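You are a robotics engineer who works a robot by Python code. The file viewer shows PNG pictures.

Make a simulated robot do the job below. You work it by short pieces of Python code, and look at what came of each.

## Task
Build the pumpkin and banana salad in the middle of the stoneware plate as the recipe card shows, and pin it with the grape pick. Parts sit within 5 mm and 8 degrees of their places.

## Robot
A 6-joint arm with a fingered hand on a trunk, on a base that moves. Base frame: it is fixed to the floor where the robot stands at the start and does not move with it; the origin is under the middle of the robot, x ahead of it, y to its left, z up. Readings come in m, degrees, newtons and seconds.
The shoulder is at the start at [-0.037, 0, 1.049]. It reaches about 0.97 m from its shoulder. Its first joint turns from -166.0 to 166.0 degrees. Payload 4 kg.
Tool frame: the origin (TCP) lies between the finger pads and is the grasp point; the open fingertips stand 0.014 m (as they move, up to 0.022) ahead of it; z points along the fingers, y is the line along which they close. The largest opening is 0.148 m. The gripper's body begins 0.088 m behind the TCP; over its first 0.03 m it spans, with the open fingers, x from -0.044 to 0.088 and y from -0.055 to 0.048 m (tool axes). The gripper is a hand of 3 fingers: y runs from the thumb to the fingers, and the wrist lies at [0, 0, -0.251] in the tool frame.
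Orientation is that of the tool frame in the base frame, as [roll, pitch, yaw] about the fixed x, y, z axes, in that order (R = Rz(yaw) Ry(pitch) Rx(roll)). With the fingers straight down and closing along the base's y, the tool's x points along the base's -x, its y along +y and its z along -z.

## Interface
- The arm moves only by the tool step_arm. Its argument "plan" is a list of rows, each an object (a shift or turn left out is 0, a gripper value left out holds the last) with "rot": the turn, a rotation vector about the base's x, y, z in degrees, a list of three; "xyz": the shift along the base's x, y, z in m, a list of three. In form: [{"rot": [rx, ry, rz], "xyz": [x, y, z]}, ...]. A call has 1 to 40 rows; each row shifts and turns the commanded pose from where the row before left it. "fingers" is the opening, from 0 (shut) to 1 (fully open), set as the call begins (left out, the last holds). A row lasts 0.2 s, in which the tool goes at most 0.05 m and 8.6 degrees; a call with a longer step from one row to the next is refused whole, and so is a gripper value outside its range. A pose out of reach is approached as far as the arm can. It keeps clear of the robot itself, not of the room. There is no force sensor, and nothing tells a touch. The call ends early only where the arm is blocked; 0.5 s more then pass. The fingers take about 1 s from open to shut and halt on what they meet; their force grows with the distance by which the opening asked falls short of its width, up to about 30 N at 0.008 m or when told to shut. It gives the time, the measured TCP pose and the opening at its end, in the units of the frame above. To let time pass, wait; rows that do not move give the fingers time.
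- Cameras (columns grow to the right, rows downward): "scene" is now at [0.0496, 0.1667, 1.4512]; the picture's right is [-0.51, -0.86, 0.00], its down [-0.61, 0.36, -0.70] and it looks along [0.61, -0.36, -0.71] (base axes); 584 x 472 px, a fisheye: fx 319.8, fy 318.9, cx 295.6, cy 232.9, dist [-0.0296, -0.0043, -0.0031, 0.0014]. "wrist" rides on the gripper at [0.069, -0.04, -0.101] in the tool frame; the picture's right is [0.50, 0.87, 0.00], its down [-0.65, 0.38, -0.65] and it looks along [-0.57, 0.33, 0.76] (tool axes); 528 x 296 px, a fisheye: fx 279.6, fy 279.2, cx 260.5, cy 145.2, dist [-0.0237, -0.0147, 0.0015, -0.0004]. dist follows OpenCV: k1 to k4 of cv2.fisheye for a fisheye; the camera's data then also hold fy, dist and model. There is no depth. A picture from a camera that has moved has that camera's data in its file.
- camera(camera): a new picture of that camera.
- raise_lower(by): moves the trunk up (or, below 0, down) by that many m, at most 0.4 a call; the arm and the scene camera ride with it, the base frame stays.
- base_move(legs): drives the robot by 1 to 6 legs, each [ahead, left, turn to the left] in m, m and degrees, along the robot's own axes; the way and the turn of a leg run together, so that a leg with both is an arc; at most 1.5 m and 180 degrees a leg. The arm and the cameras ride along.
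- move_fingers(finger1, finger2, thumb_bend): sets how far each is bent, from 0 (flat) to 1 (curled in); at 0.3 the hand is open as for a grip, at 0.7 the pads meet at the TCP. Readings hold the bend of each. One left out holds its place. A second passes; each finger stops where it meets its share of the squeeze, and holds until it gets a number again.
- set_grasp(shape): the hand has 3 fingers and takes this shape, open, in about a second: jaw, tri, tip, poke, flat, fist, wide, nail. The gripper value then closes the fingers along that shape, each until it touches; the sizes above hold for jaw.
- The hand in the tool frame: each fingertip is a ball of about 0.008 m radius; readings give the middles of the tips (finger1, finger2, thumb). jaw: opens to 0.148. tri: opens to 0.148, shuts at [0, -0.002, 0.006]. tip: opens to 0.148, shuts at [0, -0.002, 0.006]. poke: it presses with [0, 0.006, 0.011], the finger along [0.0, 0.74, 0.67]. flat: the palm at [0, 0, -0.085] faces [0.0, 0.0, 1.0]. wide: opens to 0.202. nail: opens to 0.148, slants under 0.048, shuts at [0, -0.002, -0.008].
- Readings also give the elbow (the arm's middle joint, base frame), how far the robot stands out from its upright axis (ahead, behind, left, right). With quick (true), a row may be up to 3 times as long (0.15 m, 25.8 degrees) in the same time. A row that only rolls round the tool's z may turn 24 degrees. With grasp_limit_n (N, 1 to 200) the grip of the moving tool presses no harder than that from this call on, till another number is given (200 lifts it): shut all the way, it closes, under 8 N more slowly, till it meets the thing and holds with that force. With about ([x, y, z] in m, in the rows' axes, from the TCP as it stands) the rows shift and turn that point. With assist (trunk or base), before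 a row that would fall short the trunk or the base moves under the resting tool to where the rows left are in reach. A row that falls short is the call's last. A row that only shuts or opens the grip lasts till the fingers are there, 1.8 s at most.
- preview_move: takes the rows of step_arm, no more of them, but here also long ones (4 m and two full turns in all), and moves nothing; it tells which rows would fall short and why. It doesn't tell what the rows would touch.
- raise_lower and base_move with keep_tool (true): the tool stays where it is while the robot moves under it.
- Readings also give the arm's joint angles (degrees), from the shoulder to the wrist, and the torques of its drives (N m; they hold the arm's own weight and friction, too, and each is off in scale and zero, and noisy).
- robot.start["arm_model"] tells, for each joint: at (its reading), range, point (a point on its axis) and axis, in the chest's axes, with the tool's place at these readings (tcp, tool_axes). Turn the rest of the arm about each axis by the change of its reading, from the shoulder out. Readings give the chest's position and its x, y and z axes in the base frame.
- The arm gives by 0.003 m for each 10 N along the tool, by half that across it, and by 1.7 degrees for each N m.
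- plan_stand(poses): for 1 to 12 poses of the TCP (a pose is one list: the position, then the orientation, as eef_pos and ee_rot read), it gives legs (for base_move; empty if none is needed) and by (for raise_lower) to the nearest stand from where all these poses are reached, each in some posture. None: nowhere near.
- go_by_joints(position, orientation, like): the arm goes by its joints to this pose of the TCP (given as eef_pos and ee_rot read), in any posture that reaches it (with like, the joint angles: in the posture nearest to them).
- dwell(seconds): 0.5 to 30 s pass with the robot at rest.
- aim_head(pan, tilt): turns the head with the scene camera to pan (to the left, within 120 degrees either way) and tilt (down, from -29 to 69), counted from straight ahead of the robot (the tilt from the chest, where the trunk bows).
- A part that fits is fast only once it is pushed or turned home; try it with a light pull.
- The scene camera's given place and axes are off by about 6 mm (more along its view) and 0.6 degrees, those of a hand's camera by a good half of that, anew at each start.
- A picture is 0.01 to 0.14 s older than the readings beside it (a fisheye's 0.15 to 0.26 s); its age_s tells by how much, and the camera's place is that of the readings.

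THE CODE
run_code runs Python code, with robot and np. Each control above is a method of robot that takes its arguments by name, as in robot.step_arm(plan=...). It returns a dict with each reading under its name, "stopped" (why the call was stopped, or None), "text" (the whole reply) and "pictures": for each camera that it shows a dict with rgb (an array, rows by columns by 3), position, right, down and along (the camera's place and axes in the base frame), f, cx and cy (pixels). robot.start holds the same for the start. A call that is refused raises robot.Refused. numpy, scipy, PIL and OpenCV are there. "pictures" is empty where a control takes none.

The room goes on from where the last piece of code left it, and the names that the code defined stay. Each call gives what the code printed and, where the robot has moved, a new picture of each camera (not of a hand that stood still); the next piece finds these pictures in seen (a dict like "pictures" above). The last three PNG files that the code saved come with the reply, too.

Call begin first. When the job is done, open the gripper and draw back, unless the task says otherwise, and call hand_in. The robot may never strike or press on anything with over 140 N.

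Request:
begin()

```text
The code runs in /workdir/runs/start0.
clock: 0.0
eef_pos: [0.1315, -0.4013, 1.1442]
ee_rot: [179.9, 0.0, 180.0]
finger_gap: 0.1479
shape: jaw
bend: [0.3, 0.3, 0.3]
fingertips: [[0.0709, 0.0417, 0.0063], [-0.0713, 0.0414, 0.006], [0.0, -0.0821, 0.0058]]
joint angles: [75.5, 4.4, 0.0, 91.8, 10.1, 81.3, -166.8]
joint torques: [1.26, -16.34, 0.94, -5.29, 0.07, -0.09, -0.04]
elbow: [0.0465, -0.0658, 1.4091]
trunk travel left (down, up): [-0.2, 0.117]
robot x, y, heading: [-0.0004, -0.0002, -0.1]
stands out: [0.26, 0.309, 0.36, 0.492]
chest position: [-0.0676, -0.0006, 1.0534]
chest axes: [[0.9839, 0.0, -0.1789], [0.0, 1.0, 0.0], [0.1789, 0.0, 0.9839]]
head pan, tilt: [-30.5, 45.3]
at 0 s; pictures: scene, wrist
```

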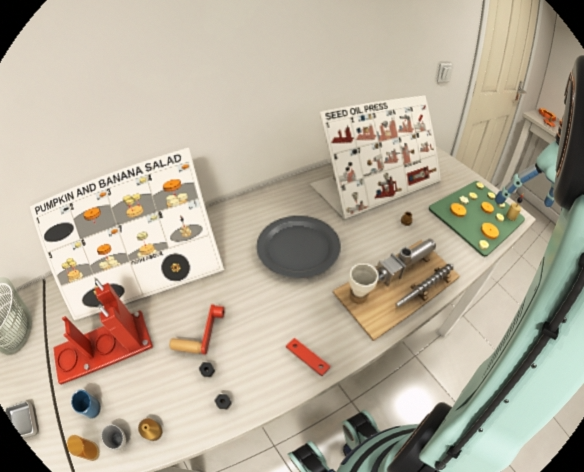

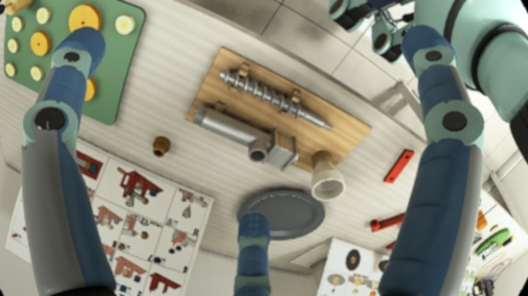

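```python
import pprint
from PIL import Image
s=robot.start
for k,v in s.items():
    if k!='pictures': print(k, v if k!='text' else '')
for k,p in s['pictures'].items():
    print(k,{a:b for a,b in p.items() if a!='rgb'})
im=Image.fromarray(s['pictures']['scene']['rgb'])
im.crop((20,140,240,330)).resize((1100,950),Image.LANCZOS).save('card.png')
im.crop((420,160,560,270)).resize((1120,880),Image.LANCZOS).save('board.png')
```

```text
stopped None
text 
clock 0.0
eef_pos [0.1315, -0.4013, 1.1442]
ee_rot [179.9, 0.0, 180.0]
finger_gap 0.1479
shape jaw
bend [0.3, 0.3, 0.3]
fingertips [[0.0709, 0.0417, 0.0063], [-0.0713, 0.0414, 0.006], [0.0, -0.0821, 0.0058]]
joint angles [75.5, 4.4, 0.0, 91.8, 10.1, 81.3, -166.8]
joint torques [1.26, -16.34, 0.94, -5.29, 0.07, -0.09, -0.04]
elbow [0.0465, -0.0658, 1.4091]
trunk travel left (down, up) [-0.2, 0.117]
robot x, y, heading [-0.0004, -0.0002, -0.1]
stands out [0.26, 0.309, 0.36, 0.492]
chest position [-0.0676, -0.0006, 1.0534]
chest axes [[0.9839, 0.0, -0.1789], [0.0, 1.0, 0.0], [0.1789, 0.0, 0.9839]]
head pan, tilt [-30.5, 45.3]
arm_model {'at': [75.49, 4.44, 0.0, 91.81, 10.14, 81.27, -166.83], 'range': [[-164.0, 164.0], [-84.0, 118.0], [0.0, 0.0], [2.0, 147.0], [-164.0, 164.0], [-115.0, 115.0], [-172.0, 172.0]], 'point': [[0.03, 0.0, -0.1675], [0.03, 0.0, 0.0], [0.0322, -0.0084, 0.112], [0.0468, -0.0647, 0.3703], [0.0753, -0.1752, 0.3961], [0.1339, -0.4013, 0.3705], [0.1464, -0.4013, 0.3017]], 'axis': [[0.0, 0.0, -1.0], [0.9681, 0.2505, 0.0], [0.0, 0.0, 0.0], [0.9681, 0.2505, 0.0], [0.2491, -0.9624, -0.1088], [0.9578, 0.2281, 0.1749], [0.1797, 0.0, -0.9837]], 'slides': [False, False, False, False, False, False, False], 'tcp': [0.1789, -0.4013, 0.1239], 'tool_axes': [[-0.9837, -0.0002, -0.1797], [-0.0002, 1.0, 0.0], [0.1797, 0.0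, -0.9837]]}
scene {'position': array([0.0496, 0.1667, 1.4512]), 'right': array([-0.5076, -0.8616,  0.    ]), 'down': array([-0.6123,  0.3608, -0.7035]), 'along': array([ 0.6061, -0.3571, -0.7107]), 'f': 319.8, 'cx': 295.6, 'cy': 232.9, 'fy': 318.9, 'dist': array([-0.0296, -0.0043, -0.0031,  0.0014]), 'model': 'fisheye', 'age_s': 0.214}
wrist {'position': array([ 0.0635, -0.4402,  1.2441]), 'right': array([-5.014e-01,  8.652e-01,  7.000e-04]), 'down': array([0.6547, 0.3788, 0.6542]), 'along': array([ 0.5657,  0.3284, -0.7564]), 'f': 279.6, 'cx': 260.5, 'cy': 145.2, 'fy': 279.2, 'dist': array([-0.0237, -0.0147,  0.0015, -0.0004]), 'model': 'fisheye', 'age_s': 0.22}
at 0 s; pictures: card.png, board.png
```

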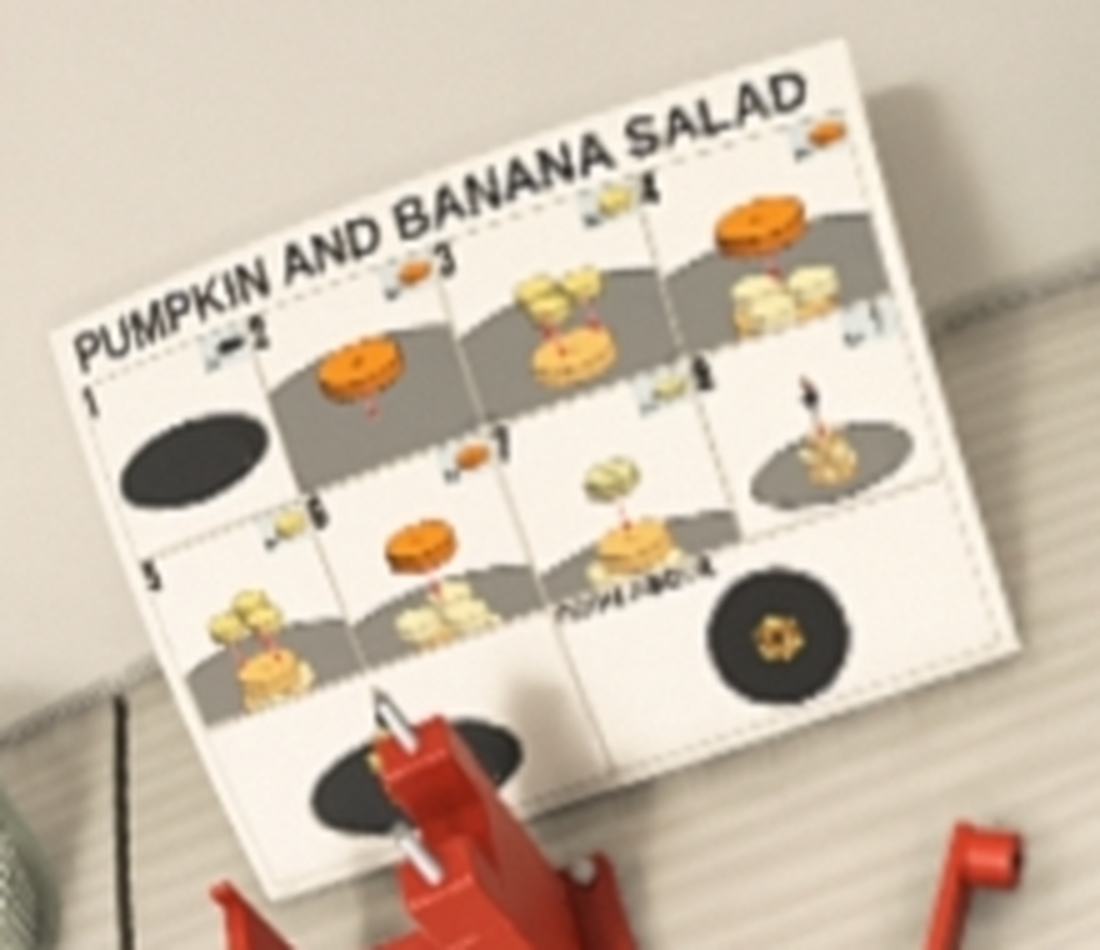

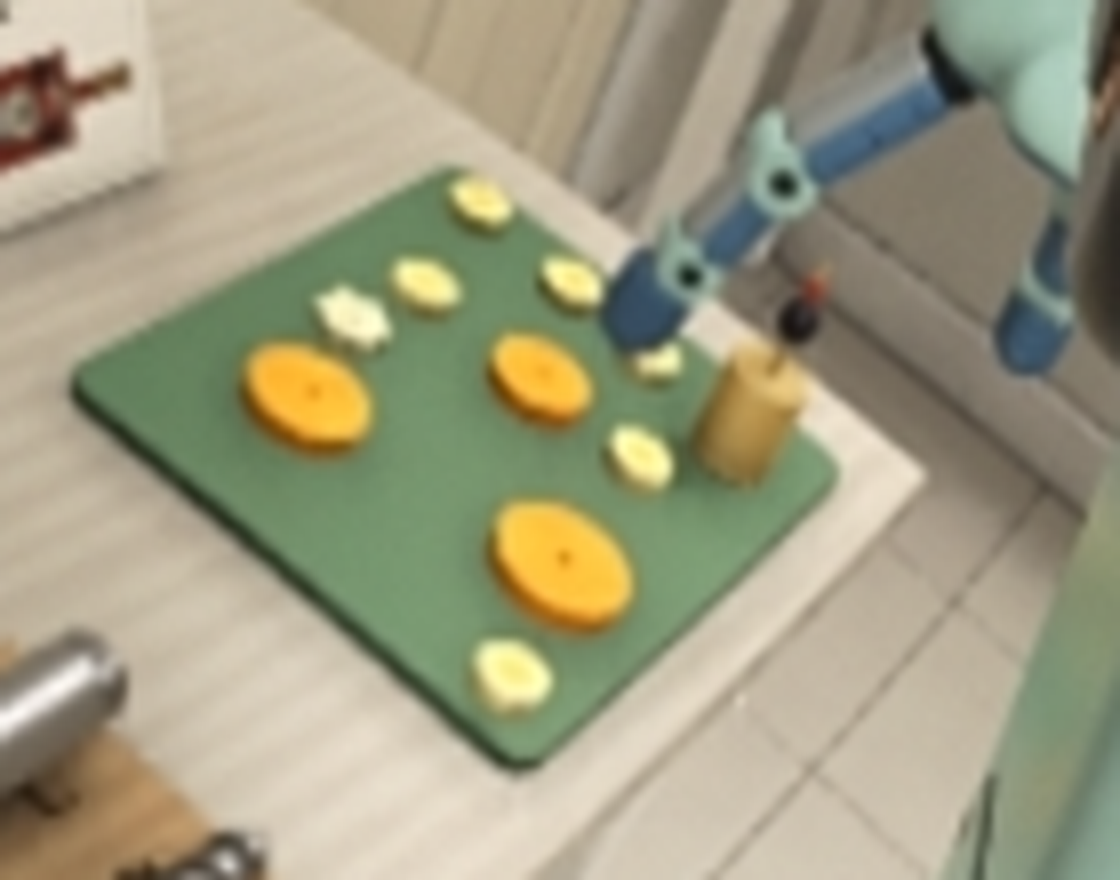

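```python
import cv2, time
from scipy.spatial.transform import Rotation as Rot
np.set_printoptions(precision=4,suppress=True,linewidth=160)
def Kof(p): return np.array([[p['f'],0,p['cx']],[0,p['fy'],p['cy']],[0,0,1.]])
def Rc(p): return np.array([p['right'],p['down'],p['along']]).T
def rays(p,uv):
    uv=np.atleast_2d(np.array(uv,float))
    x=(uv[:,0]-p['cx'])/p['f']; y=(uv[:,1]-p['cy'])/p['fy']
    td=np.hypot(x,y); k=p['dist']; t=td.copy()
    for i in range(12):
        t2=t*t
        fv=t*(1+k[0]*t2+k[1]*t2**2+k[2]*t2**3+k[3]*t2**4)-td
        df=1+3*k[0]*t2+5*k[1]*t2**2+7*k[2]*t2**3+9*k[3]*t2**4
        t=t-fv/df
    s=np.sin(t)/np.maximum(td,1e-9)
    d=np.stack([x*s,y*s,np.cos(t)],1)
    return d@Rc(p).T
def proj(p,P):
    P=np.atleast_2d(np.array(P,float))
    c=(P-p['position'])@Rc(p)
    r=np.hypot(c[:,0],c[:,1]); t=np.arctan2(r,c[:,2]); k=p['dist']; t2=t*t
    td=t*(1+k[0]*t2+k[1]*t2**2+k[2]*t2**3+k[3]*t2**4)
    s=td/np.maximum(r,1e-9)
    return np.stack([p['f']*c[:,0]*s+p['cx'],p['fy']*c[:,1]*s+p['cy']],1)
def onz(p,uv,z):
    d=rays(p,uv); t=(z-p['position'][2])/d[:,2]
    return p['position']+d*t[:,None]
def tri(obs):
    A=np.zeros((3,3));b=np.zeros(3)
    L=[]
    for p,uv in obs:
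        d=rays(p,uv)[0];M=np.eye(3)-np.outer(d,d);A+=M;b+=M@p['position'];L.append((M,p['position']))
    X=np.linalg.solve(A,b)
    return X,[round(float(np.linalg.norm(M@(X-o))),4) for M,o in L]
S0=robot.start['pictures']['scene'];W0=robot.start['pictures']['wrist']
print('plate',tri([(S0,(298.5,246)),(W0,(281,213))]))
print('cup rim',tri([(S0,(364,275)),(W0,(328,190))]))
print('red bar',tri([(S0,(308,357)),(W0,(399,166))]))
print('nozzle',tri([(S0,(406.5,219)),(W0,(161,146))]))
print('pumpkin',tri([(S0,(490.5,230)),(W0,(84,19))]))
print('pumpkin',tri([(S0,(487.8,206.7)),(W0,(39,43))]))
print('banana',tri([(S0,(484,244.3)),(W0,(125,24))]))
```

```text
plate (array([ 0.5187, -0.118 ,  0.8513]), [0.0013, 0.0013])
cup rim (array([ 0.3184, -0.1535,  0.9361]), [0.0048, 0.0048])
red bar (array([0.2517, 0.0206, 0.8542]), [0.0034, 0.0034])
nozzle (array([ 0.4461, -0.4361,  0.8577]), [0.0027, 0.0027])
pumpkin (array([ 0.2596, -0.6416,  0.8662]), [0.0002, 0.0002])
pumpkin (array([ 0.3301, -0.729 ,  0.8716]), [0.0011, 0.0011])
banana (array([ 0.2385, -0.5655,  0.868 ]), [0.0023, 0.0023])
at 0 s; pictures: none, as the robot has not moved
```

```python
for n,uv in dict(cardBL=(75,320),cardBR=(223,271),card2BL=(345,218),card2BR=(441,180),plateL=(257,248),plateR=(340,243),plateT=(300,216),plateB=(298,278),redbaseL=(58,382),redbaseR=(151,345),edge1=(200,455),edge2=(380,356),corner=(535,219),wall=(270,182),b1=(429,207),b2=(484,256),b3=(525,219),b4=(476,181)).items():
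    print(n,onz(S0,uv,0.845))
BL=onz(S0,(75,320),0.845)[0];BR=onz(S0,(223,271),0.845)[0]
from scipy.optimize import least_squares
def f(x):
    e=(BR-BL)/np.linalg.norm(BR-BL); n=np.cross([0,0,1],e)
    v=x[0]*n+np.array([0,0,x[1]])
    return (proj(S0,[BL+v,BR+v])-np.array([(30,207),(190,149)])).ravel()
r=least_squares(f,[0.1,0.2]);print(r.x,r.fun)
Image.fromarray(W0['rgb']).resize((1584,888),Image.LANCZOS).save('w.png')
Image.fromarray(S0['rgb']).resize((1460,1180),Image.LANCZOS).save('s.png')
```

```text
cardBL [[0.5819 0.4991 0.845 ]]
cardBR [[0.5435 0.0811 0.845 ]]
card2BL [[ 0.5469 -0.2883  0.845 ]]
card2BR [[ 0.5327 -0.7193  0.845 ]]
plateL [[ 0.5697 -0.0249  0.845 ]]
plateR [[ 0.4759 -0.2187  0.845 ]]
plateT [[ 0.6182 -0.1827  0.845 ]]
plateB [[ 0.4346 -0.0667  0.845 ]]
redbaseL [[0.4265 0.5816 0.845 ]]
redbaseR [[0.4296 0.3084 0.845 ]]
edge1 [[0.1637 0.3014 0.845 ]]
edge2 [[ 0.1719 -0.1062  0.845 ]]
corner [[ 0.1888 -0.9187  0.845 ]]
wall [[ 0.8071 -0.1842  0.845 ]]
b1 [[ 0.4533 -0.5554  0.845 ]]
b2 [[ 0.215  -0.5521  0.845 ]]
b3 [[ 0.2161 -0.8687  0.845 ]]
b4 [[ 0.4594 -0.8627  0.845 ]]
[0.1463 0.2649] [-0.1496  0.2408 -1.6848  0.2258]
at 0 s; pictures: w.png, s.png
```

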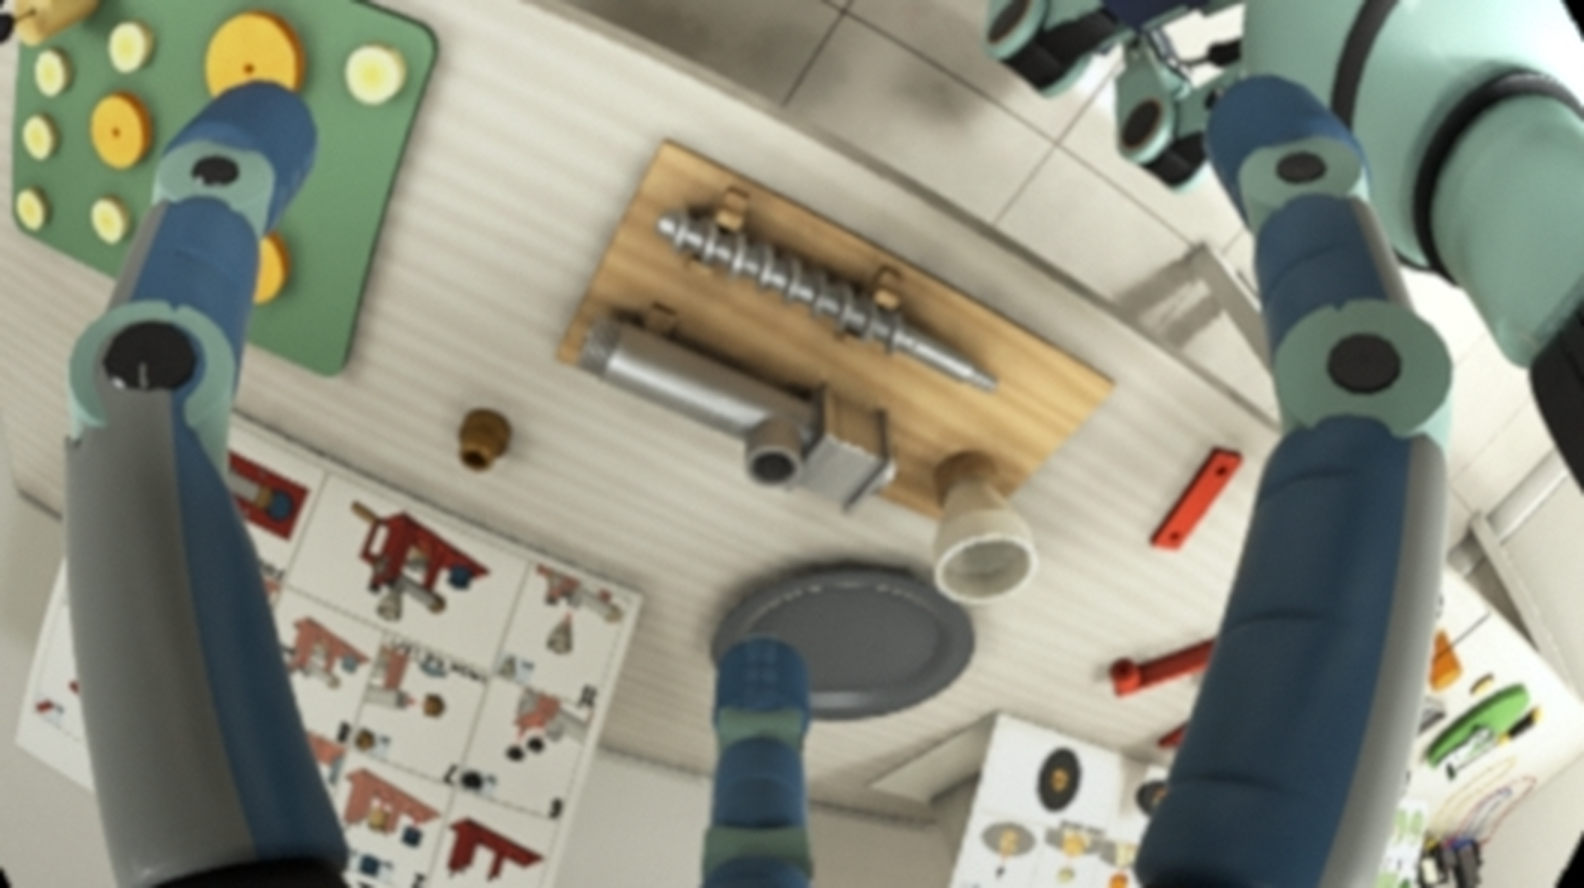

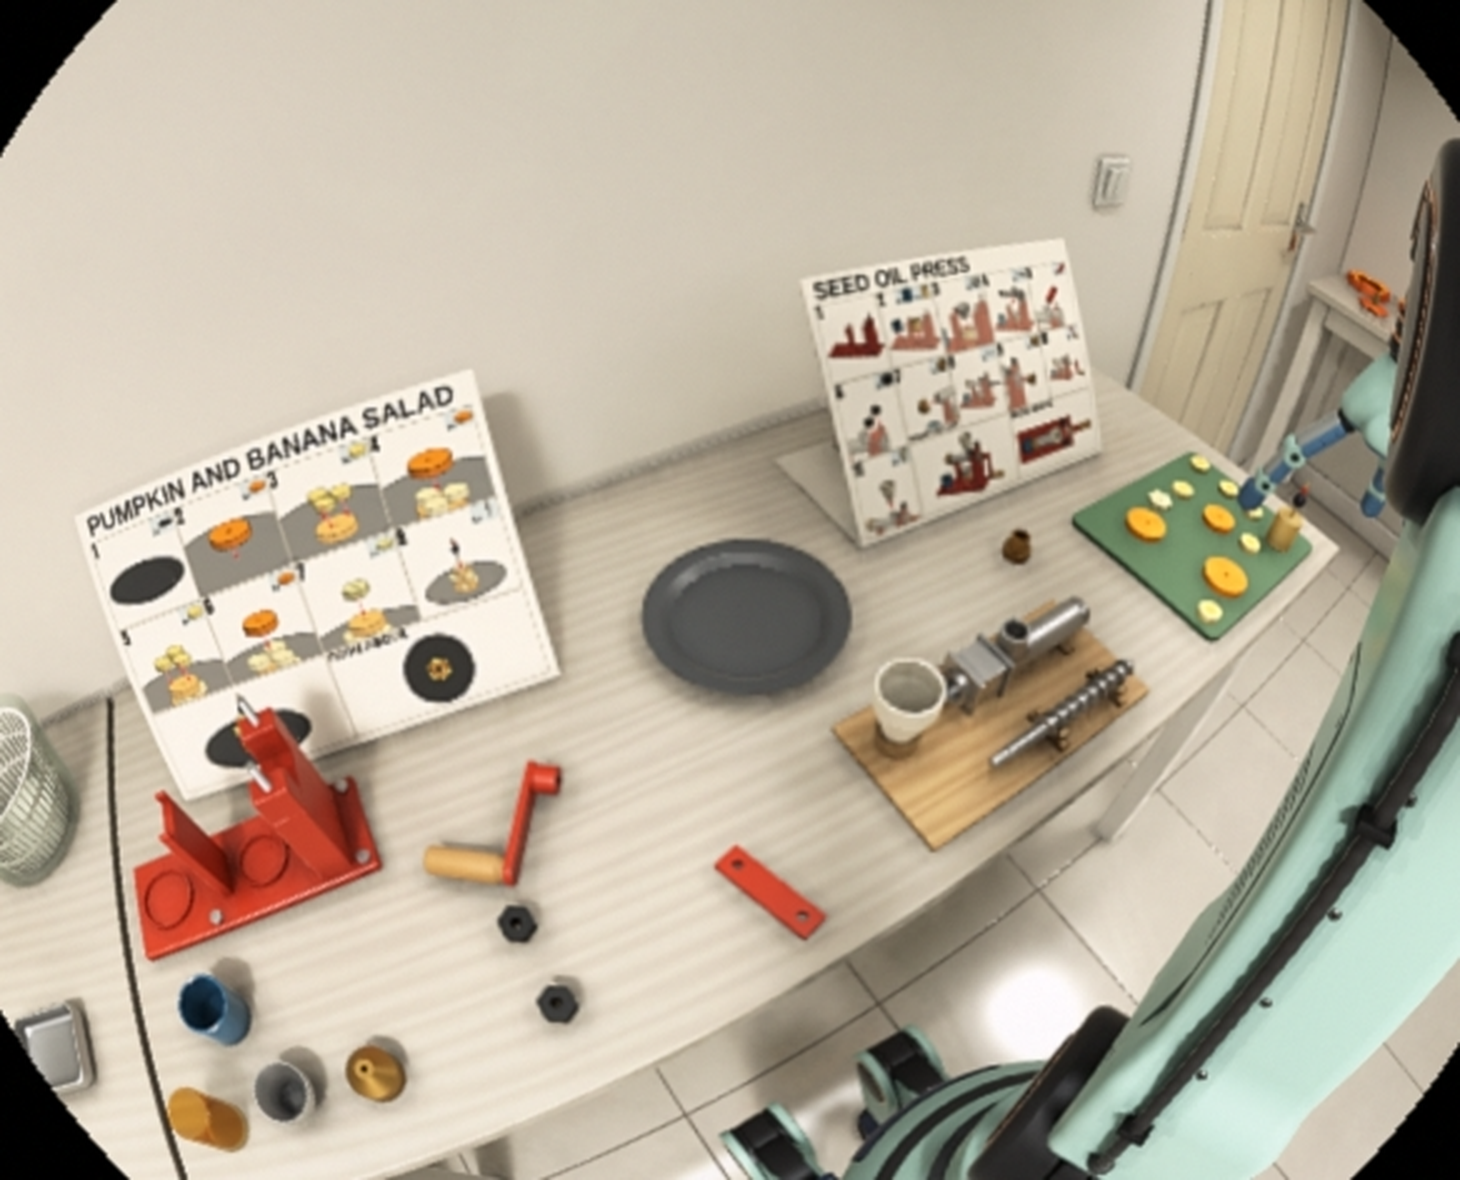

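```python
ST={'r':robot.start}
def upd(r):
    if 'eef_pos' in r: ST['r']=r
    return r
def pos(): return np.array(ST['r']['eef_pos'],float)
def Rt(): return Rot.from_euler('xyz',ST['r']['ee_rot'],degrees=True).as_matrix()
def mkplan(P0,R0,P,R,step=0.04,rstep=7.0):
    dp=np.array(P)-P0; rv=np.degrees(Rot.from_matrix(R@R0.T).as_rotvec())
    n=int(max(1,np.ceil(np.linalg.norm(dp)/step),np.ceil(np.linalg.norm(rv)/rstep)))
    return [{'xyz':(dp/n).tolist(),'rot':(rv/n).tolist()} for i in range(n)]
def brief(r):
    print('t',r['clock'],'pos',r['eef_pos'],'rot',r['ee_rot'],'gap',r['finger_gap'],'q',r['joint angles'],'stop',r['stopped'])
def goto(P,R=None,step=0.04,rstep=7.0,quiet=False,**kw):
    if R is None: R=Rt()
    pl=mkplan(pos(),Rt(),P,R,step,rstep)
    while pl:
        r=upd(robot.step_arm(plan=pl[:40],**kw)); pl=pl[40:]
        if r['stopped']: break
    if not quiet or r['stopped']: brief(r)
    return r
def prev(wps):
    P0,R0=pos(),Rt();pl=[]
    for P,R in wps:
        dp=np.array(P)-P0; rv=np.degrees(Rot.from_matrix(R@R0.T).as_rotvec())
        pl.append({'xyz':dp.tolist(),'rot':rv.tolist()});P0,R0=np.array(P),R
    r=robot.preview_move(plan=pl);print(r['text']);return r
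RD=np.diag([-1.,1,-1])
def Rz(a): return Rot.from_euler('z',a,degrees=True).as_matrix()
def Rax(ax,a): 
    ax=np.array(ax,float);return Rot.from_rotvec(ax/np.linalg.norm(ax)*np.radians(a)).as_matrix()
def Rd(a): return Rz(a)@RD
CAMP=Rt().T@(W0['position']-pos()); CAMR=Rt().T@Rc(W0)
print(CAMP,CAMR)
def save(p,name,box=None,sc=3,rot=0):
    im=Image.fromarray(p['rgb'])
    if box: im=im.crop(box)
    im=im.resize((int(im.width*sc),int(im.height*sc)),Image.LANCZOS)
    if rot: im=im.rotate(rot,expand=True)
    im.save(name)
R1=Rd(-35)
R2=Rax([-0.09,-1,0],25)@R1
print((R2@CAMR)[:,2])
prev([((0.25,-0.35,1.2),Rd(0)),((0.42,-0.05,1.2),R1),((0.46,0.24,1.15),R2)])
```

```text
[ 0.068  -0.0387 -0.1   ] [[ 0.5014 -0.6547 -0.5657]
 [ 0.8652  0.3799  0.3271]
 [ 0.0008 -0.6535  0.757 ]]
[ 0.9086 -0.0797 -0.4099]
every row is in reach
fingertips at the last pose, as now bent (base frame): [[0.432, 0.314, 1.127], [0.536, 0.233, 1.179], [0.419, 0.172, 1.127]]
at 0 s; pictures: scene, wrist
```

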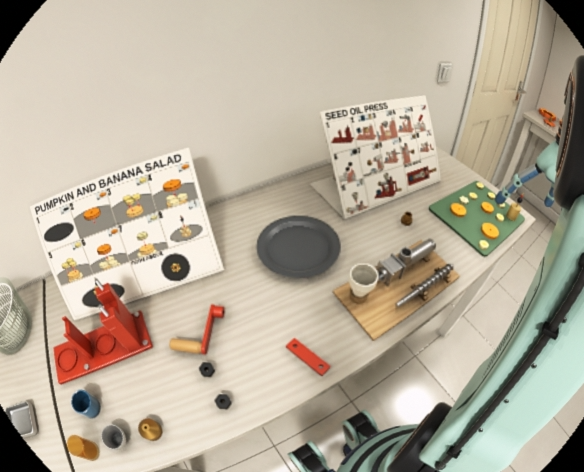

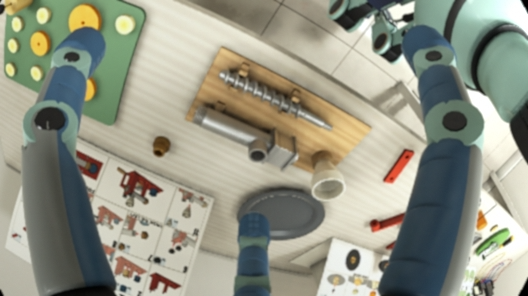

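```python
goto((0.25,-0.35,1.2),Rd(0))
goto((0.42,-0.05,1.2),R1)
Wp=robot.camera(camera='wrist')['pictures']['wrist']
r=goto((0.46,0.22,1.13),R2)
W1=robot.camera(camera='wrist')['pictures']['wrist']
save(W1,'w.png',rot=180)
```

```text
t 1.3 pos [0.2498, -0.3492, 1.2012] rot [-180.0, -0.1, 180.0] gap 0.1479 q [58.8, 4.9, 0.0, 78.4, 8.6, 91.3, -148.2] stop None
t 3.7 pos [0.4204, -0.0513, 1.1974] rot [-179.8, 0.0, 145.0] gap 0.1479 q [7.4, 1.7, 0.0, 77.4, 1.1, 90.7, -62.4] stop None
t 5.7 pos [0.4593, 0.2201, 1.132] rot [167.2, 21.6, 142.3] gap 0.1479 q [-35.0, 2.6, 0.0, 93.2, -25.4, 58.2, -11.1] stop None
at 6 s; pictures: scene, wrist, w.png
```

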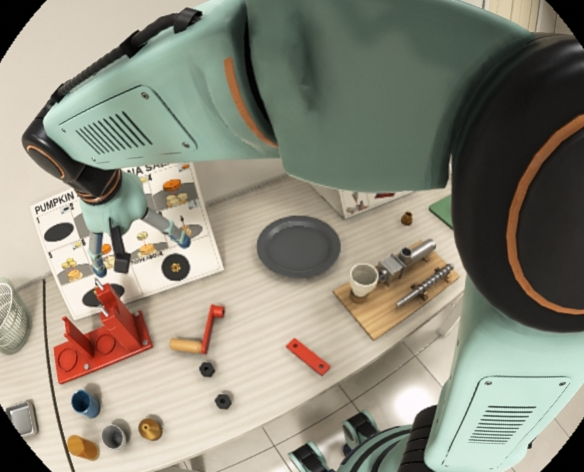

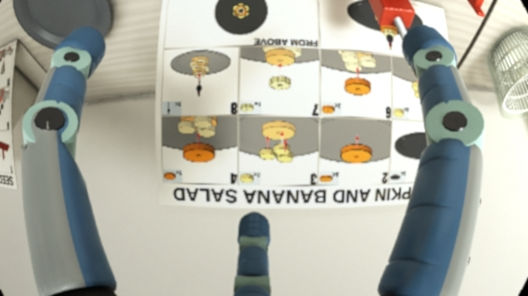

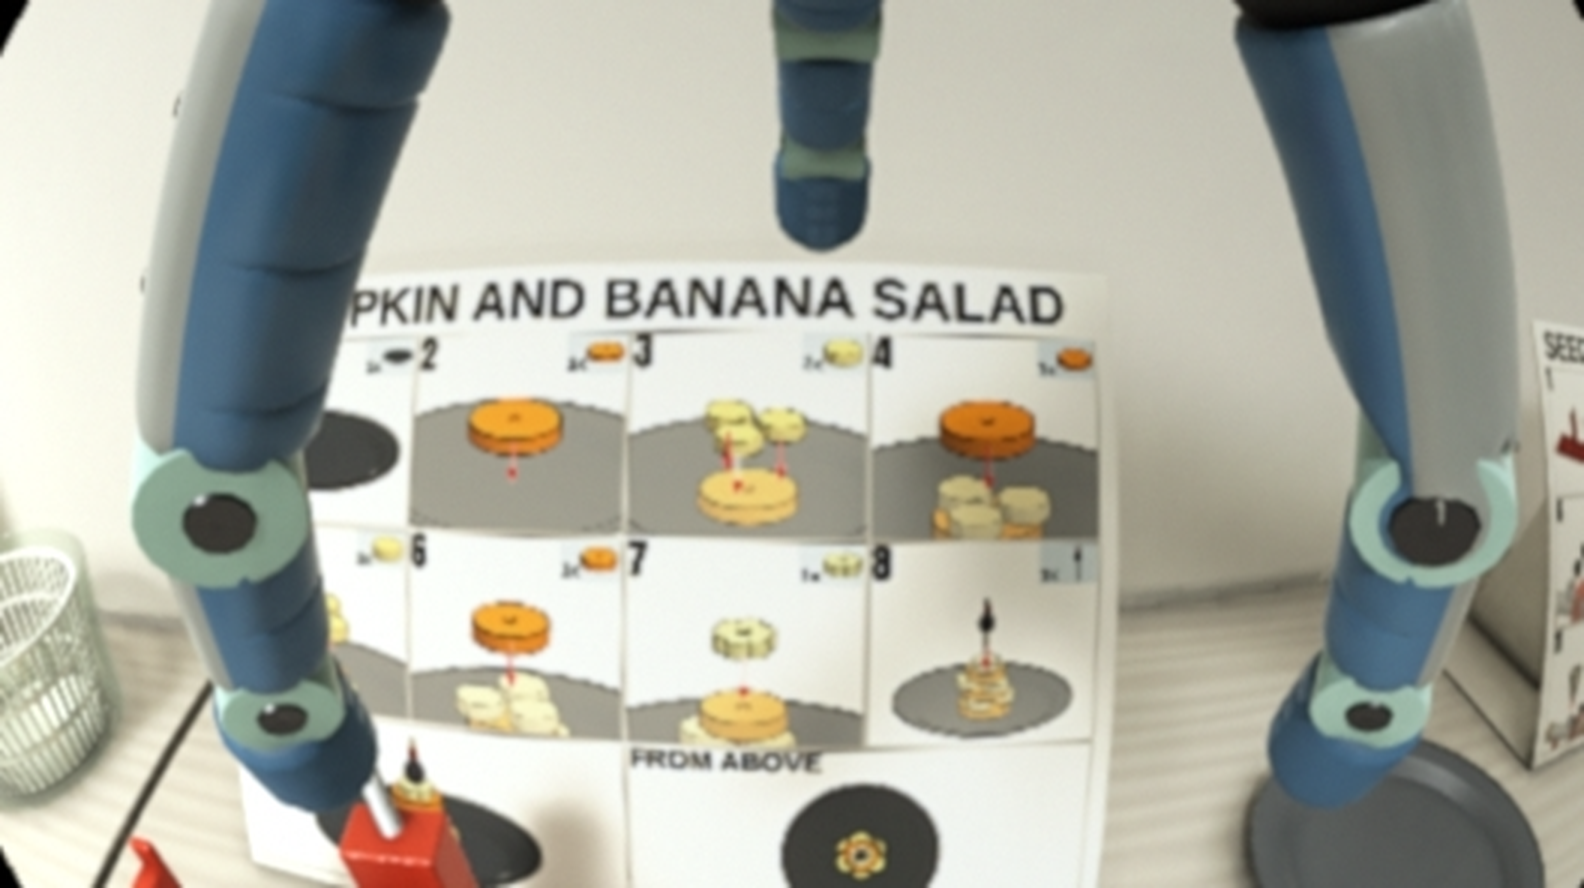

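```python
def un(x,y,sc=3,p=W1):
    h,w=p['rgb'].shape[:2]
    return ((w*sc-x)/sc-0.5,(h*sc-y)/sc-0.5)
def sc0(x,y): return (20+x/5-0.5,140+y/5-0.5)
pts={}
for n,a,b in [('TR',un(1108,274),sc0(845,37)),('p2',un(516,424),sc0(360,366)),('p4',un(987,428),sc0(761,226)),('p6',un(511,627),sc0(421,545)),('star',un(743,637),sc0(612,478)),('above',un(861,855),sc0(778,636)),('pin',un(370,782),sc0(381,698))]:
    X,e=tri([(W1,a),(S0,b)]);pts[n]=X;print(n,X,e)
P=np.array([v for k,v in pts.items() if k!='pin']);c=P.mean(0);u,s_,vt=np.linalg.svd(P-c);NC=vt[2]*np.sign(vt[2][2]);print(c,NC,s_);CC=c
print(W1['position'],(W1['position']-CC)@NC)
save(Wp,'w.png',rot=180)
```

```text
TR [0.6778 0.0668 1.1196] [0.0019, 0.0019]
p2 [0.6671 0.3239 1.0593] [0.0023, 0.0023]
p4 [0.6466 0.1279 1.0604] [0.0011, 0.0011]
p6 [0.6202 0.3268 0.9883] [0.0019, 0.0019]
star [0.5905 0.2287 1.0046] [0.0007, 0.0007]
above [0.5595 0.1857 0.9079] [0.0006, 0.0006]
pin [0.5093 0.3461 1.0125] [0.0024, 0.0024]
[0.627  0.21   1.0234] [-0.8342  0.0807  0.5456] [0.2508 0.1692 0.0244]
[0.3457 0.2313 1.1883] 0.3263432442716164
at 6 s; pictures: w.png
```

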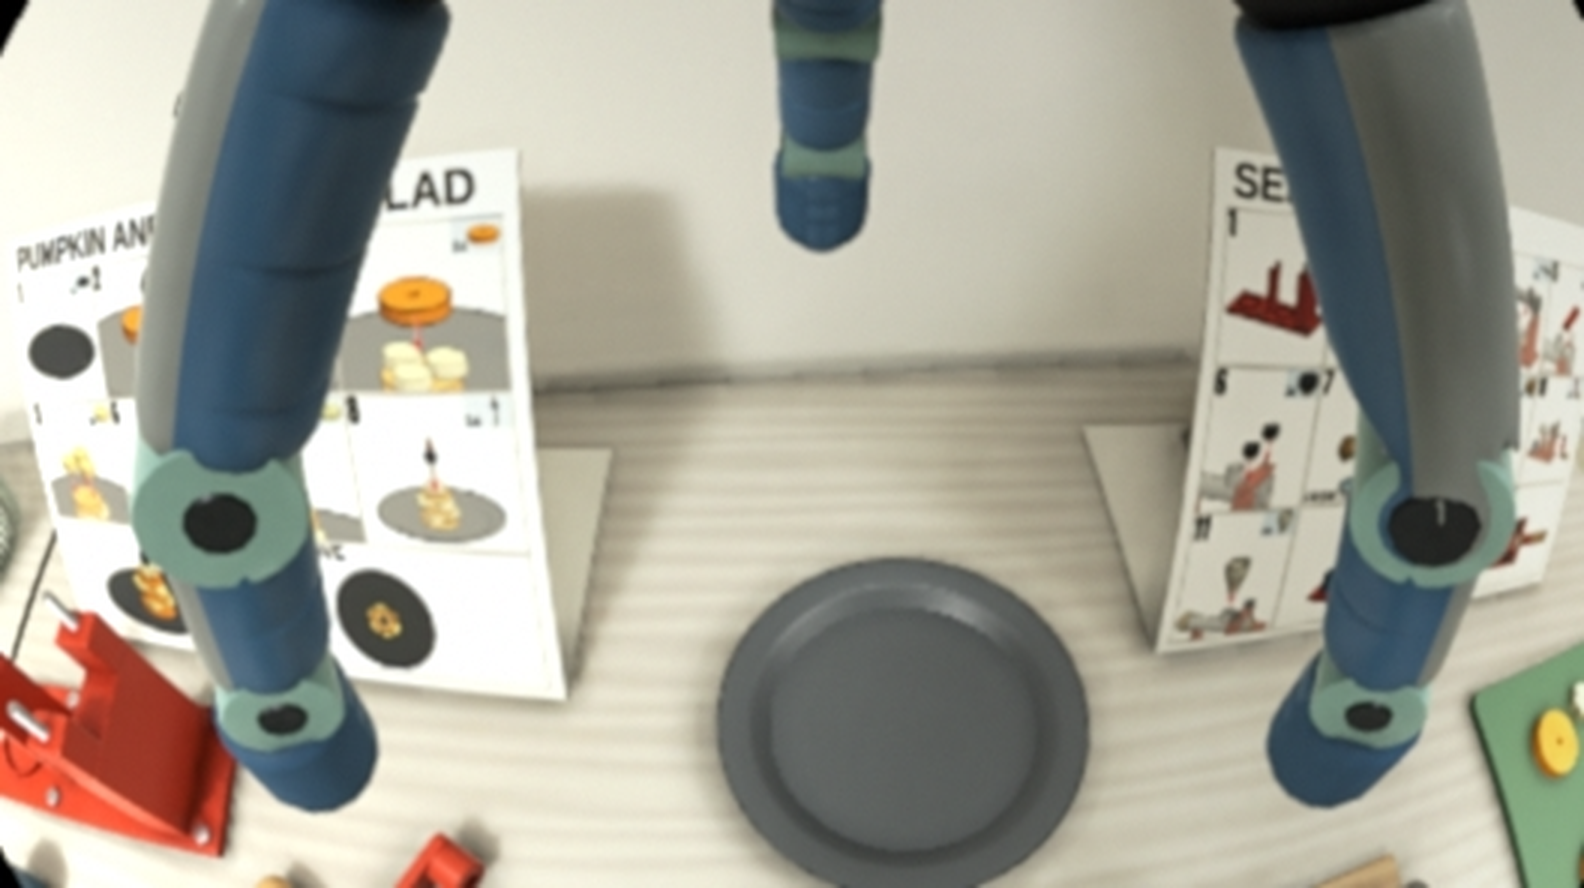

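```python
r=upd(robot.set_grasp(shape='nail'));print(r['fingertips'],r['finger_gap'],r['bend'])
NAIL={}
for o in [0.6,0.45,0.35,0.3,0.25,0.2,0.1,0.0]:
    r=upd(robot.step_arm(plan=[{}],fingers=o));print(o,r['fingertips'],r['finger_gap'],r['bend'])
    NAIL[o]=(r['finger_gap'],np.array(r['fingertips']),r['pictures'].get('wrist'))
NC=np.array([-0.85,0.08,0.52]);NC/=np.linalg.norm(NC)
R3=Rax([-0.09,-1,0],36)@R1
def viewpose(T,R,dist,row=60):
    # camera so that T is seen at (260,row) at a distance dist
    p=dict(W0);M=R@CAMR;p.update(right=M[:,0],down=M[:,1],along=M[:,2])
    d=rays(p,(265,row))[0];cam=np.array(T)-d*dist
    return cam-R@CAMP,cam
T=np.array([0.657,0.225,1.05])
P,cam=viewpose(T,R3,0.19);print(P,cam,(P-CC)@NC)
prev([(P,R3)])
```

```text
[[0.0709, 0.0417, 0.0063], [-0.0713, 0.0414, 0.006], [0.0, -0.0821, 0.0058]] 0.1479 [0.3, 0.3, 0.3]
0.6 [[0.0448, 0.0261, 0.0064], [-0.0449, 0.0264, 0.0066], [0.0, -0.0529, 0.0061]] 0.0891 [0.46, 0.46, 0.46]
0.45 [[0.0302, 0.0186, 0.0026], [-0.0302, 0.0167, 0.0028], [-0.0003, -0.0376, 0.0029]] 0.0675 [0.56, 0.56, 0.51]
0.35 [[0.0292, 0.017, -0.0062], [-0.0289, 0.0161, -0.0056], [0.0007, -0.0336, -0.0047]] 0.0513 [0.59, 0.59, 0.49]
0.3 [[0.0253, 0.0149, -0.0093], [-0.0249, 0.0135, -0.0087], [0.0004, -0.0302, -0.0082]] 0.0418 [0.63, 0.63, 0.51]
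0.25 [[0.0191, 0.0107, -0.0102], [-0.019, 0.0121, -0.0099], [0.0, -0.0233, -0.009]] 0.0343 [0.69, 0.69, 0.54]
0.2 [[0.0179, 0.0107, -0.0075], [-0.0187, 0.0116, -0.0095], [0.0, -0.0215, -0.0081]] 0.0273 [0.68, 0.68, 0.55]
0.1 [[0.0119, 0.0066, -0.0093], [-0.0122, 0.0072, -0.0085], [-0.0005, -0.0145, -0.0075]] 0.0133 [0.72, 0.72, 0.59]
0.0 [[0.006, 0.0037, -0.0083], [-0.0043, 0.0026, -0.0089], [-0.0005, -0.0063, -0.0098]] 0.0 [0.75, 0.75, 0.84]
[0.6156 0.2253 1.1122] [0.4941 0.2365 1.1471] 0.05709265757683558
every row is in reach
fingertips at the last pose, as now bent (base frame): [[0.61, 0.232, 1.116], [0.617, 0.225, 1.122], [0.609, 0.221, 1.117]]
at 15 s; pictures: scene, wrist
```

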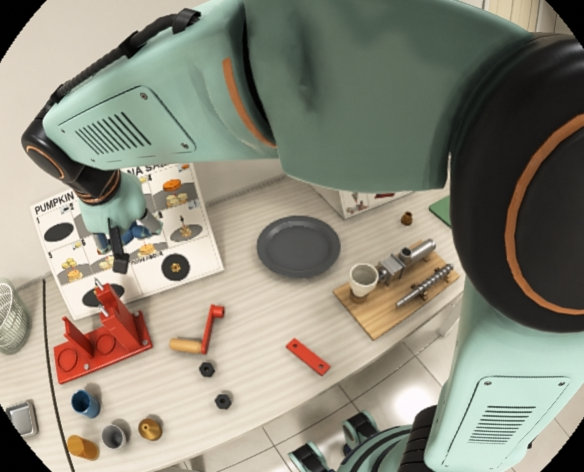

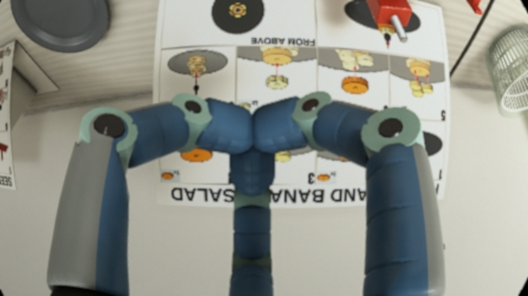

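```python
def wr(): return robot.camera(camera='wrist')['pictures']['wrist']
def scn(): return robot.camera(camera='scene')['pictures']['scene']
CARD=[]
P,cam=viewpose(np.array([0.657,0.225,1.055]),R3,0.18,45);print(P,(P-CC)@NC)
goto(P,R3,step=0.03);robot.dwell(seconds=0.5)
CARD.append(wr());save(CARD[-1],'c0.png',(60,0,470,130),4,180)
```

```text
[0.6294 0.2242 1.1203] 0.049538324963605
t 17.0 pos [0.6314, 0.2245, 1.1186] rot [160.1, 30.7, 139.8] gap 0.0 q [-27.1, 21.8, 0.0, 69.9, -29.0, 50.4, -16.8] stop None
at 18 s; pictures: scene, wrist, c0.png
```

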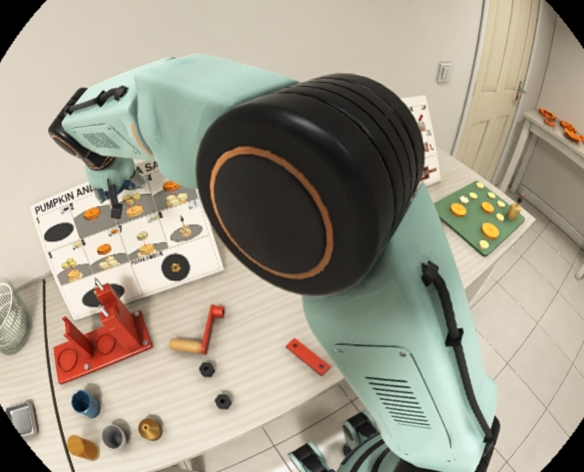

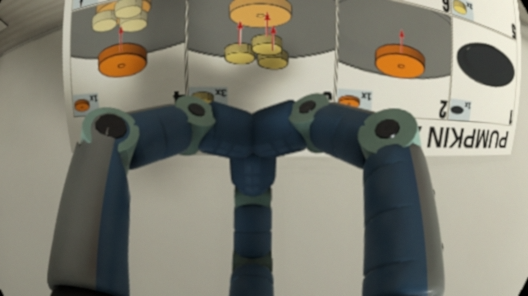

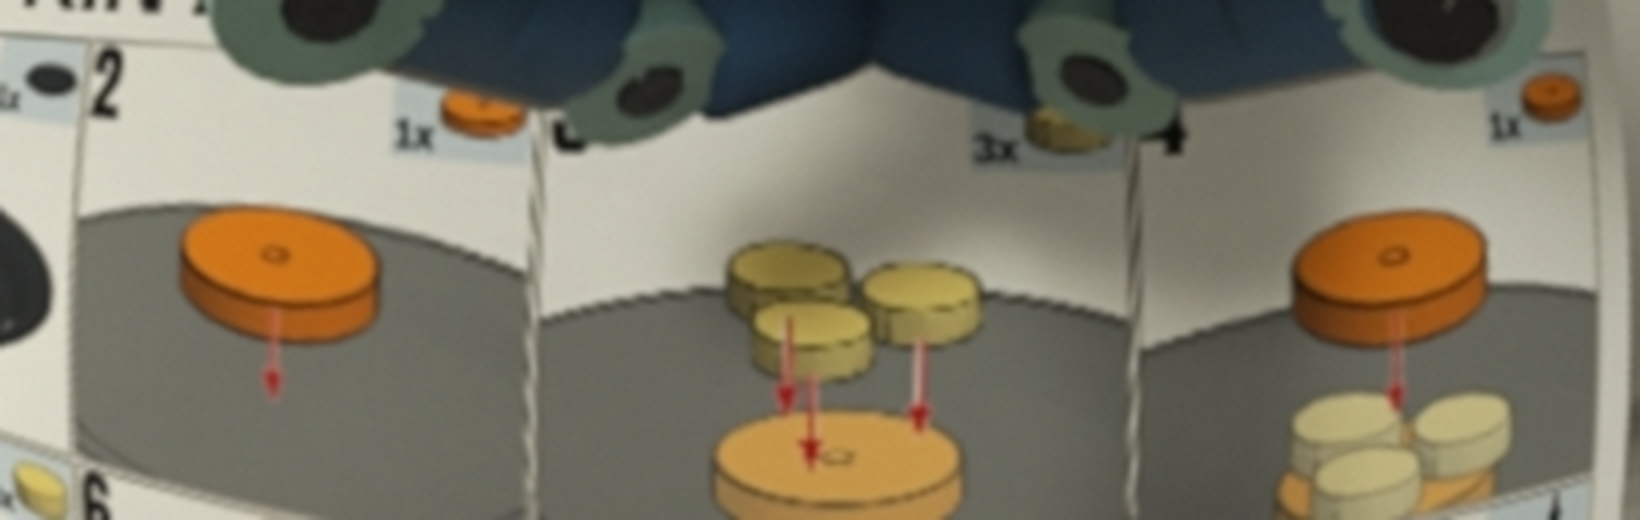

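```python
eR=np.array([-0.094,-0.9956,0]);eD=np.cross(eR,NC);eD*=-np.sign(eD[2]);print(eD)
Pc0=pos()
def cardshot(dr,dd,dn=0):
    P=Pc0+eR*dr+eD*dd+NC*dn
    goto(P,R3,step=0.03);robot.dwell(seconds=0.5)
    CARD.append(wr());print(CARD[-1]['position'])
    return CARD[-1]
p=cardshot(0,0.02);save(p,'c1.png',(60,0,470,130),4,180)
p=cardshot(0,0.095);save(p,'c2.png',(60,0,470,130),4,180)
p=cardshot(0.045,0.175);save(p,'c3.png',(60,0,470,130),4,180)
```

```text
[-0.5179  0.0489 -0.8541]
t 18.1 pos [0.6186, 0.2259, 1.1021] rot [159.9, 30.8, 139.0] gap 0.0 q [-27.7, 20.5, 0.0, 74.9, -31.5, 47.5, -12.9] stop None
[0.4962 0.2362 1.1362]
t 19.7 pos [0.5845, 0.2288, 1.0377] rot [159.9, 30.8, 139.5] gap 0.0 q [-29.2, 18.3, 0.0, 89.5, -40.3, 37.9, -0.8] stop None
[0.4596 0.2399 1.0711]
t 21.3 pos [0.5353, 0.1884, 0.9713] rot [160.2, 30.3, 139.7] gap 0.0 q [-26.7, 14.9, 0.0, 107.4, -55.1, 26.7, 15.6] stop None
[0.4131 0.1979 1.0041]
at 22 s; pictures: scene, wrist, c1.png, c2.png, c3.png
```

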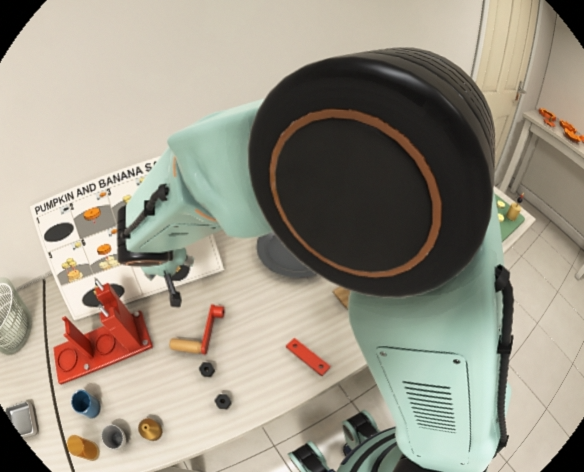

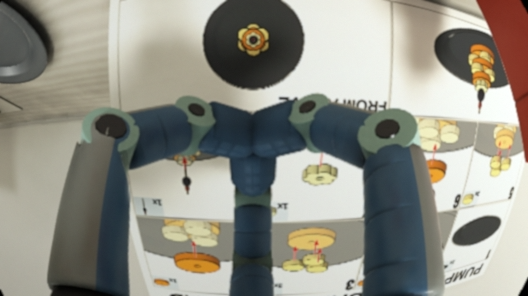

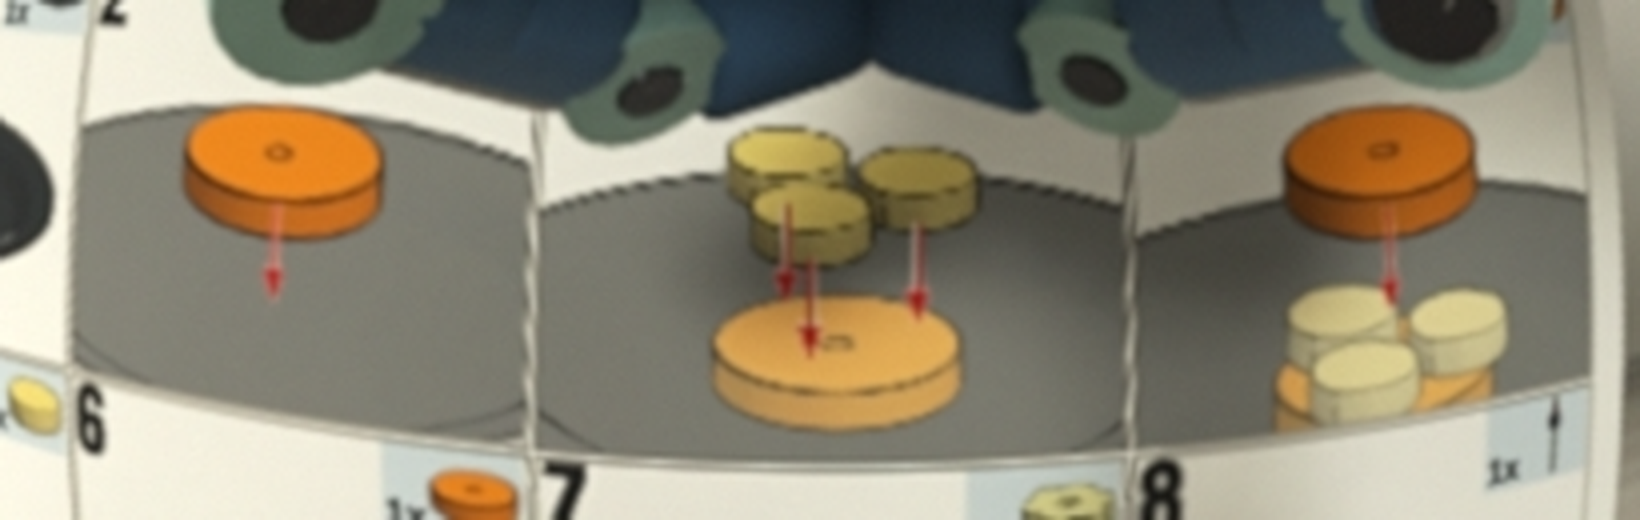

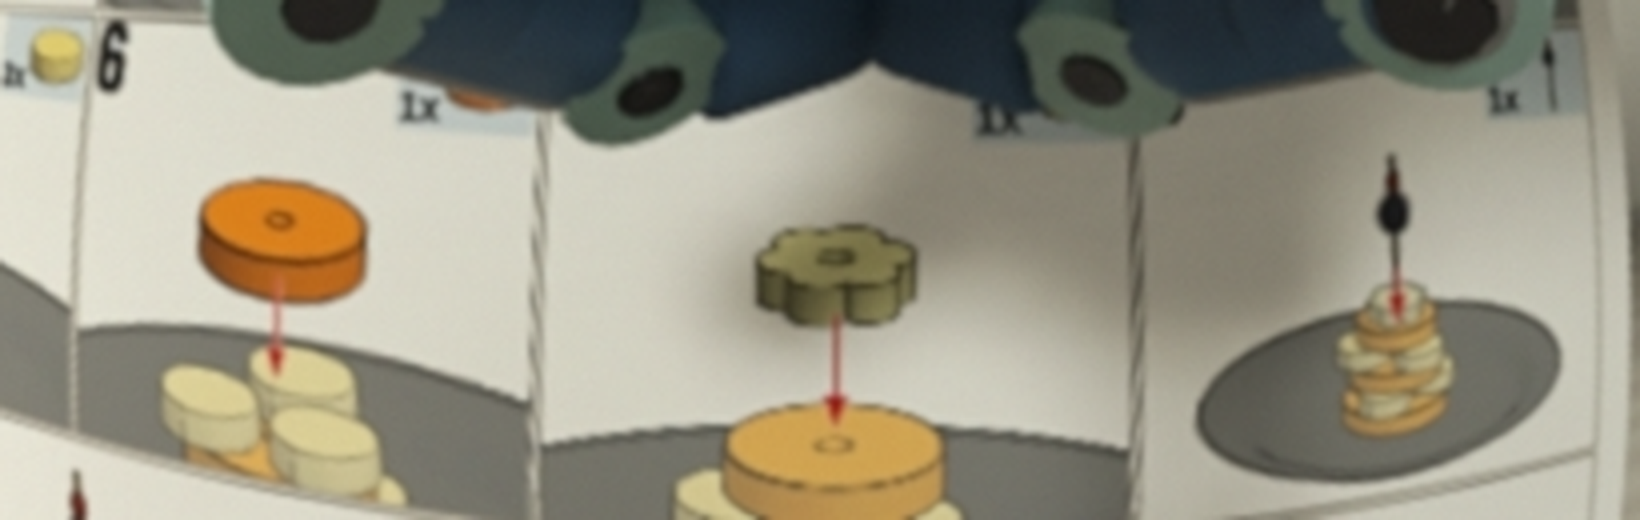

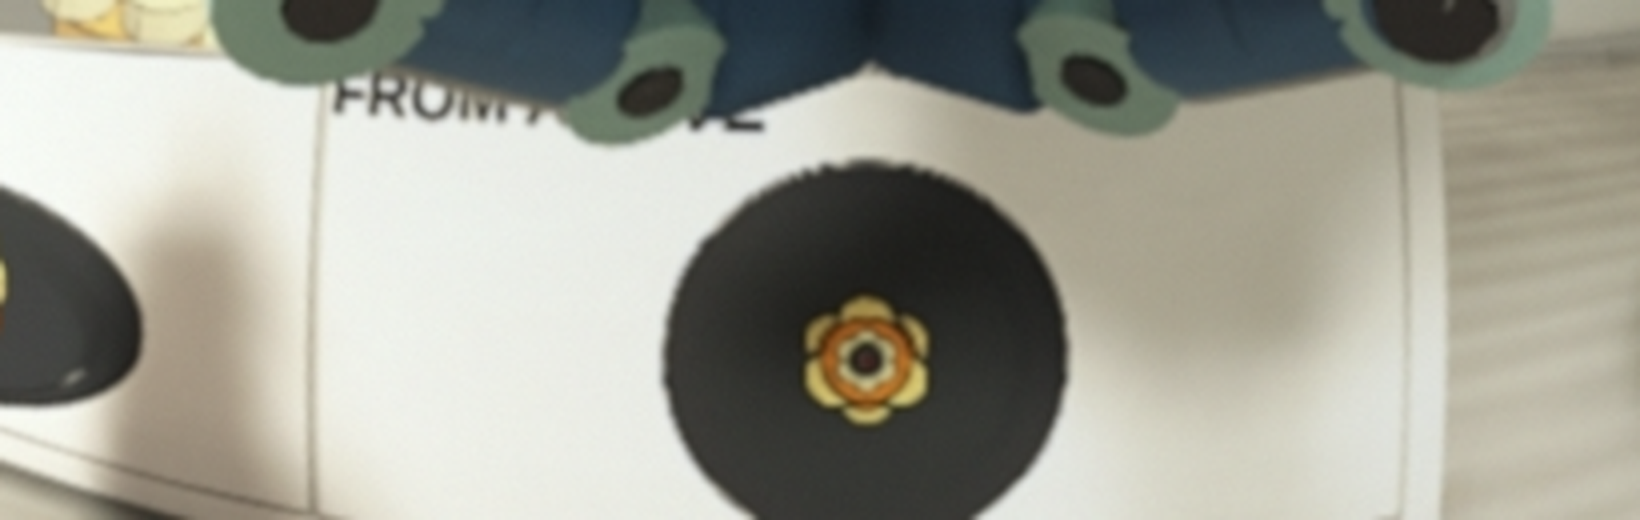

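```python
p=cardshot(0.045,0.17,-0.018)
p=cardshot(0.0,0.10,0.0)
p=cardshot(-0.03,0.04,0.0)
p=cardshot(-0.15,0.04,0.0)
p=cardshot(-0.17,0.07,-0.005);save(p,'c1.png',(60,0,470,130),4,180)
p=cardshot(-0.10,0.03,0.02)
def rect(p,O,u0,u1,v0,v1,res,n=None,e1=None,e2=None):
    e1=eR if e1 is None else e1; e2=eD if e2 is None else e2
    U,V=np.meshgrid(np.arange(u0,u1,res),np.arange(v0,v1,res))
    X=O+U[...,None]*e1+V[...,None]*e2
    uv=proj(p,X.reshape(-1,3)).reshape(U.shape+(2,)).astype(np.float32)
    return cv2.remap(p['rgb'],uv[...,0],uv[...,1],cv2.INTER_CUBIC)
Image.fromarray(rect(CARD[4],pts['above'],-0.04,0.04,-0.04,0.04,0.00008)).save('c2.png')
Image.fromarray(rect(CARD[3],pts['above'],-0.25,0.04,-0.07,0.04,0.0002)).save('c3.png')
```

```text
t 22.5 pos [0.5555, 0.1862, 0.9633] rot [160.4, 30.8, 139.8] gap 0.0 q [-25.6, 17.5, 0.0, 104.4, -54.7, 26.3, 14.2] stop None
[0.431  0.1965 0.9973]
t 24.0 pos [0.5793, 0.2298, 1.0327] rot [159.9, 30.7, 139.0] gap 0.0 q [-29.7, 18.2, 0.0, 90.8, -41.7, 37.6, 1.5] stop None
[0.4546 0.2415 1.0659]
t 25.5 pos [0.6106, 0.2552, 1.0839] rot [159.9, 30.2, 139.4] gap 0.0 q [-30.6, 22.5, 0.0, 74.8, -33.5, 47.4, -8.9] stop None
[0.488  0.2671 1.1189]
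t 27.4 pos [0.6267, 0.3774, 1.0849] rot [160.5, 30.8, 139.8] gap 0.0 q [-40.0, 39.5, 0.0, 46.2, -34.8, 62.5, -7.3] stop None
[0.5044 0.3885 1.1188]
t 28.6 pos [0.6157, 0.3955, 1.0563] rot [160.3, 31.0, 139.6] gap 0.0 q [-41.8, 40.1, 0.0, 50.2, -37.3, 59.8, -2.6] stop None
[0.4921 0.407  1.0909]
t 30.2 pos [0.6091, 0.3271, 1.103] rot [159.8, 30.8, 139.4] gap 0.0 q [-37.4, 28.7, 0.0, 62.4, -35.3, 56.0, -6.0] stop None
[0.486  0.3383 1.1364]
at 31 s; pictures: scene, wrist, c1.png, c2.png, c3.png
```

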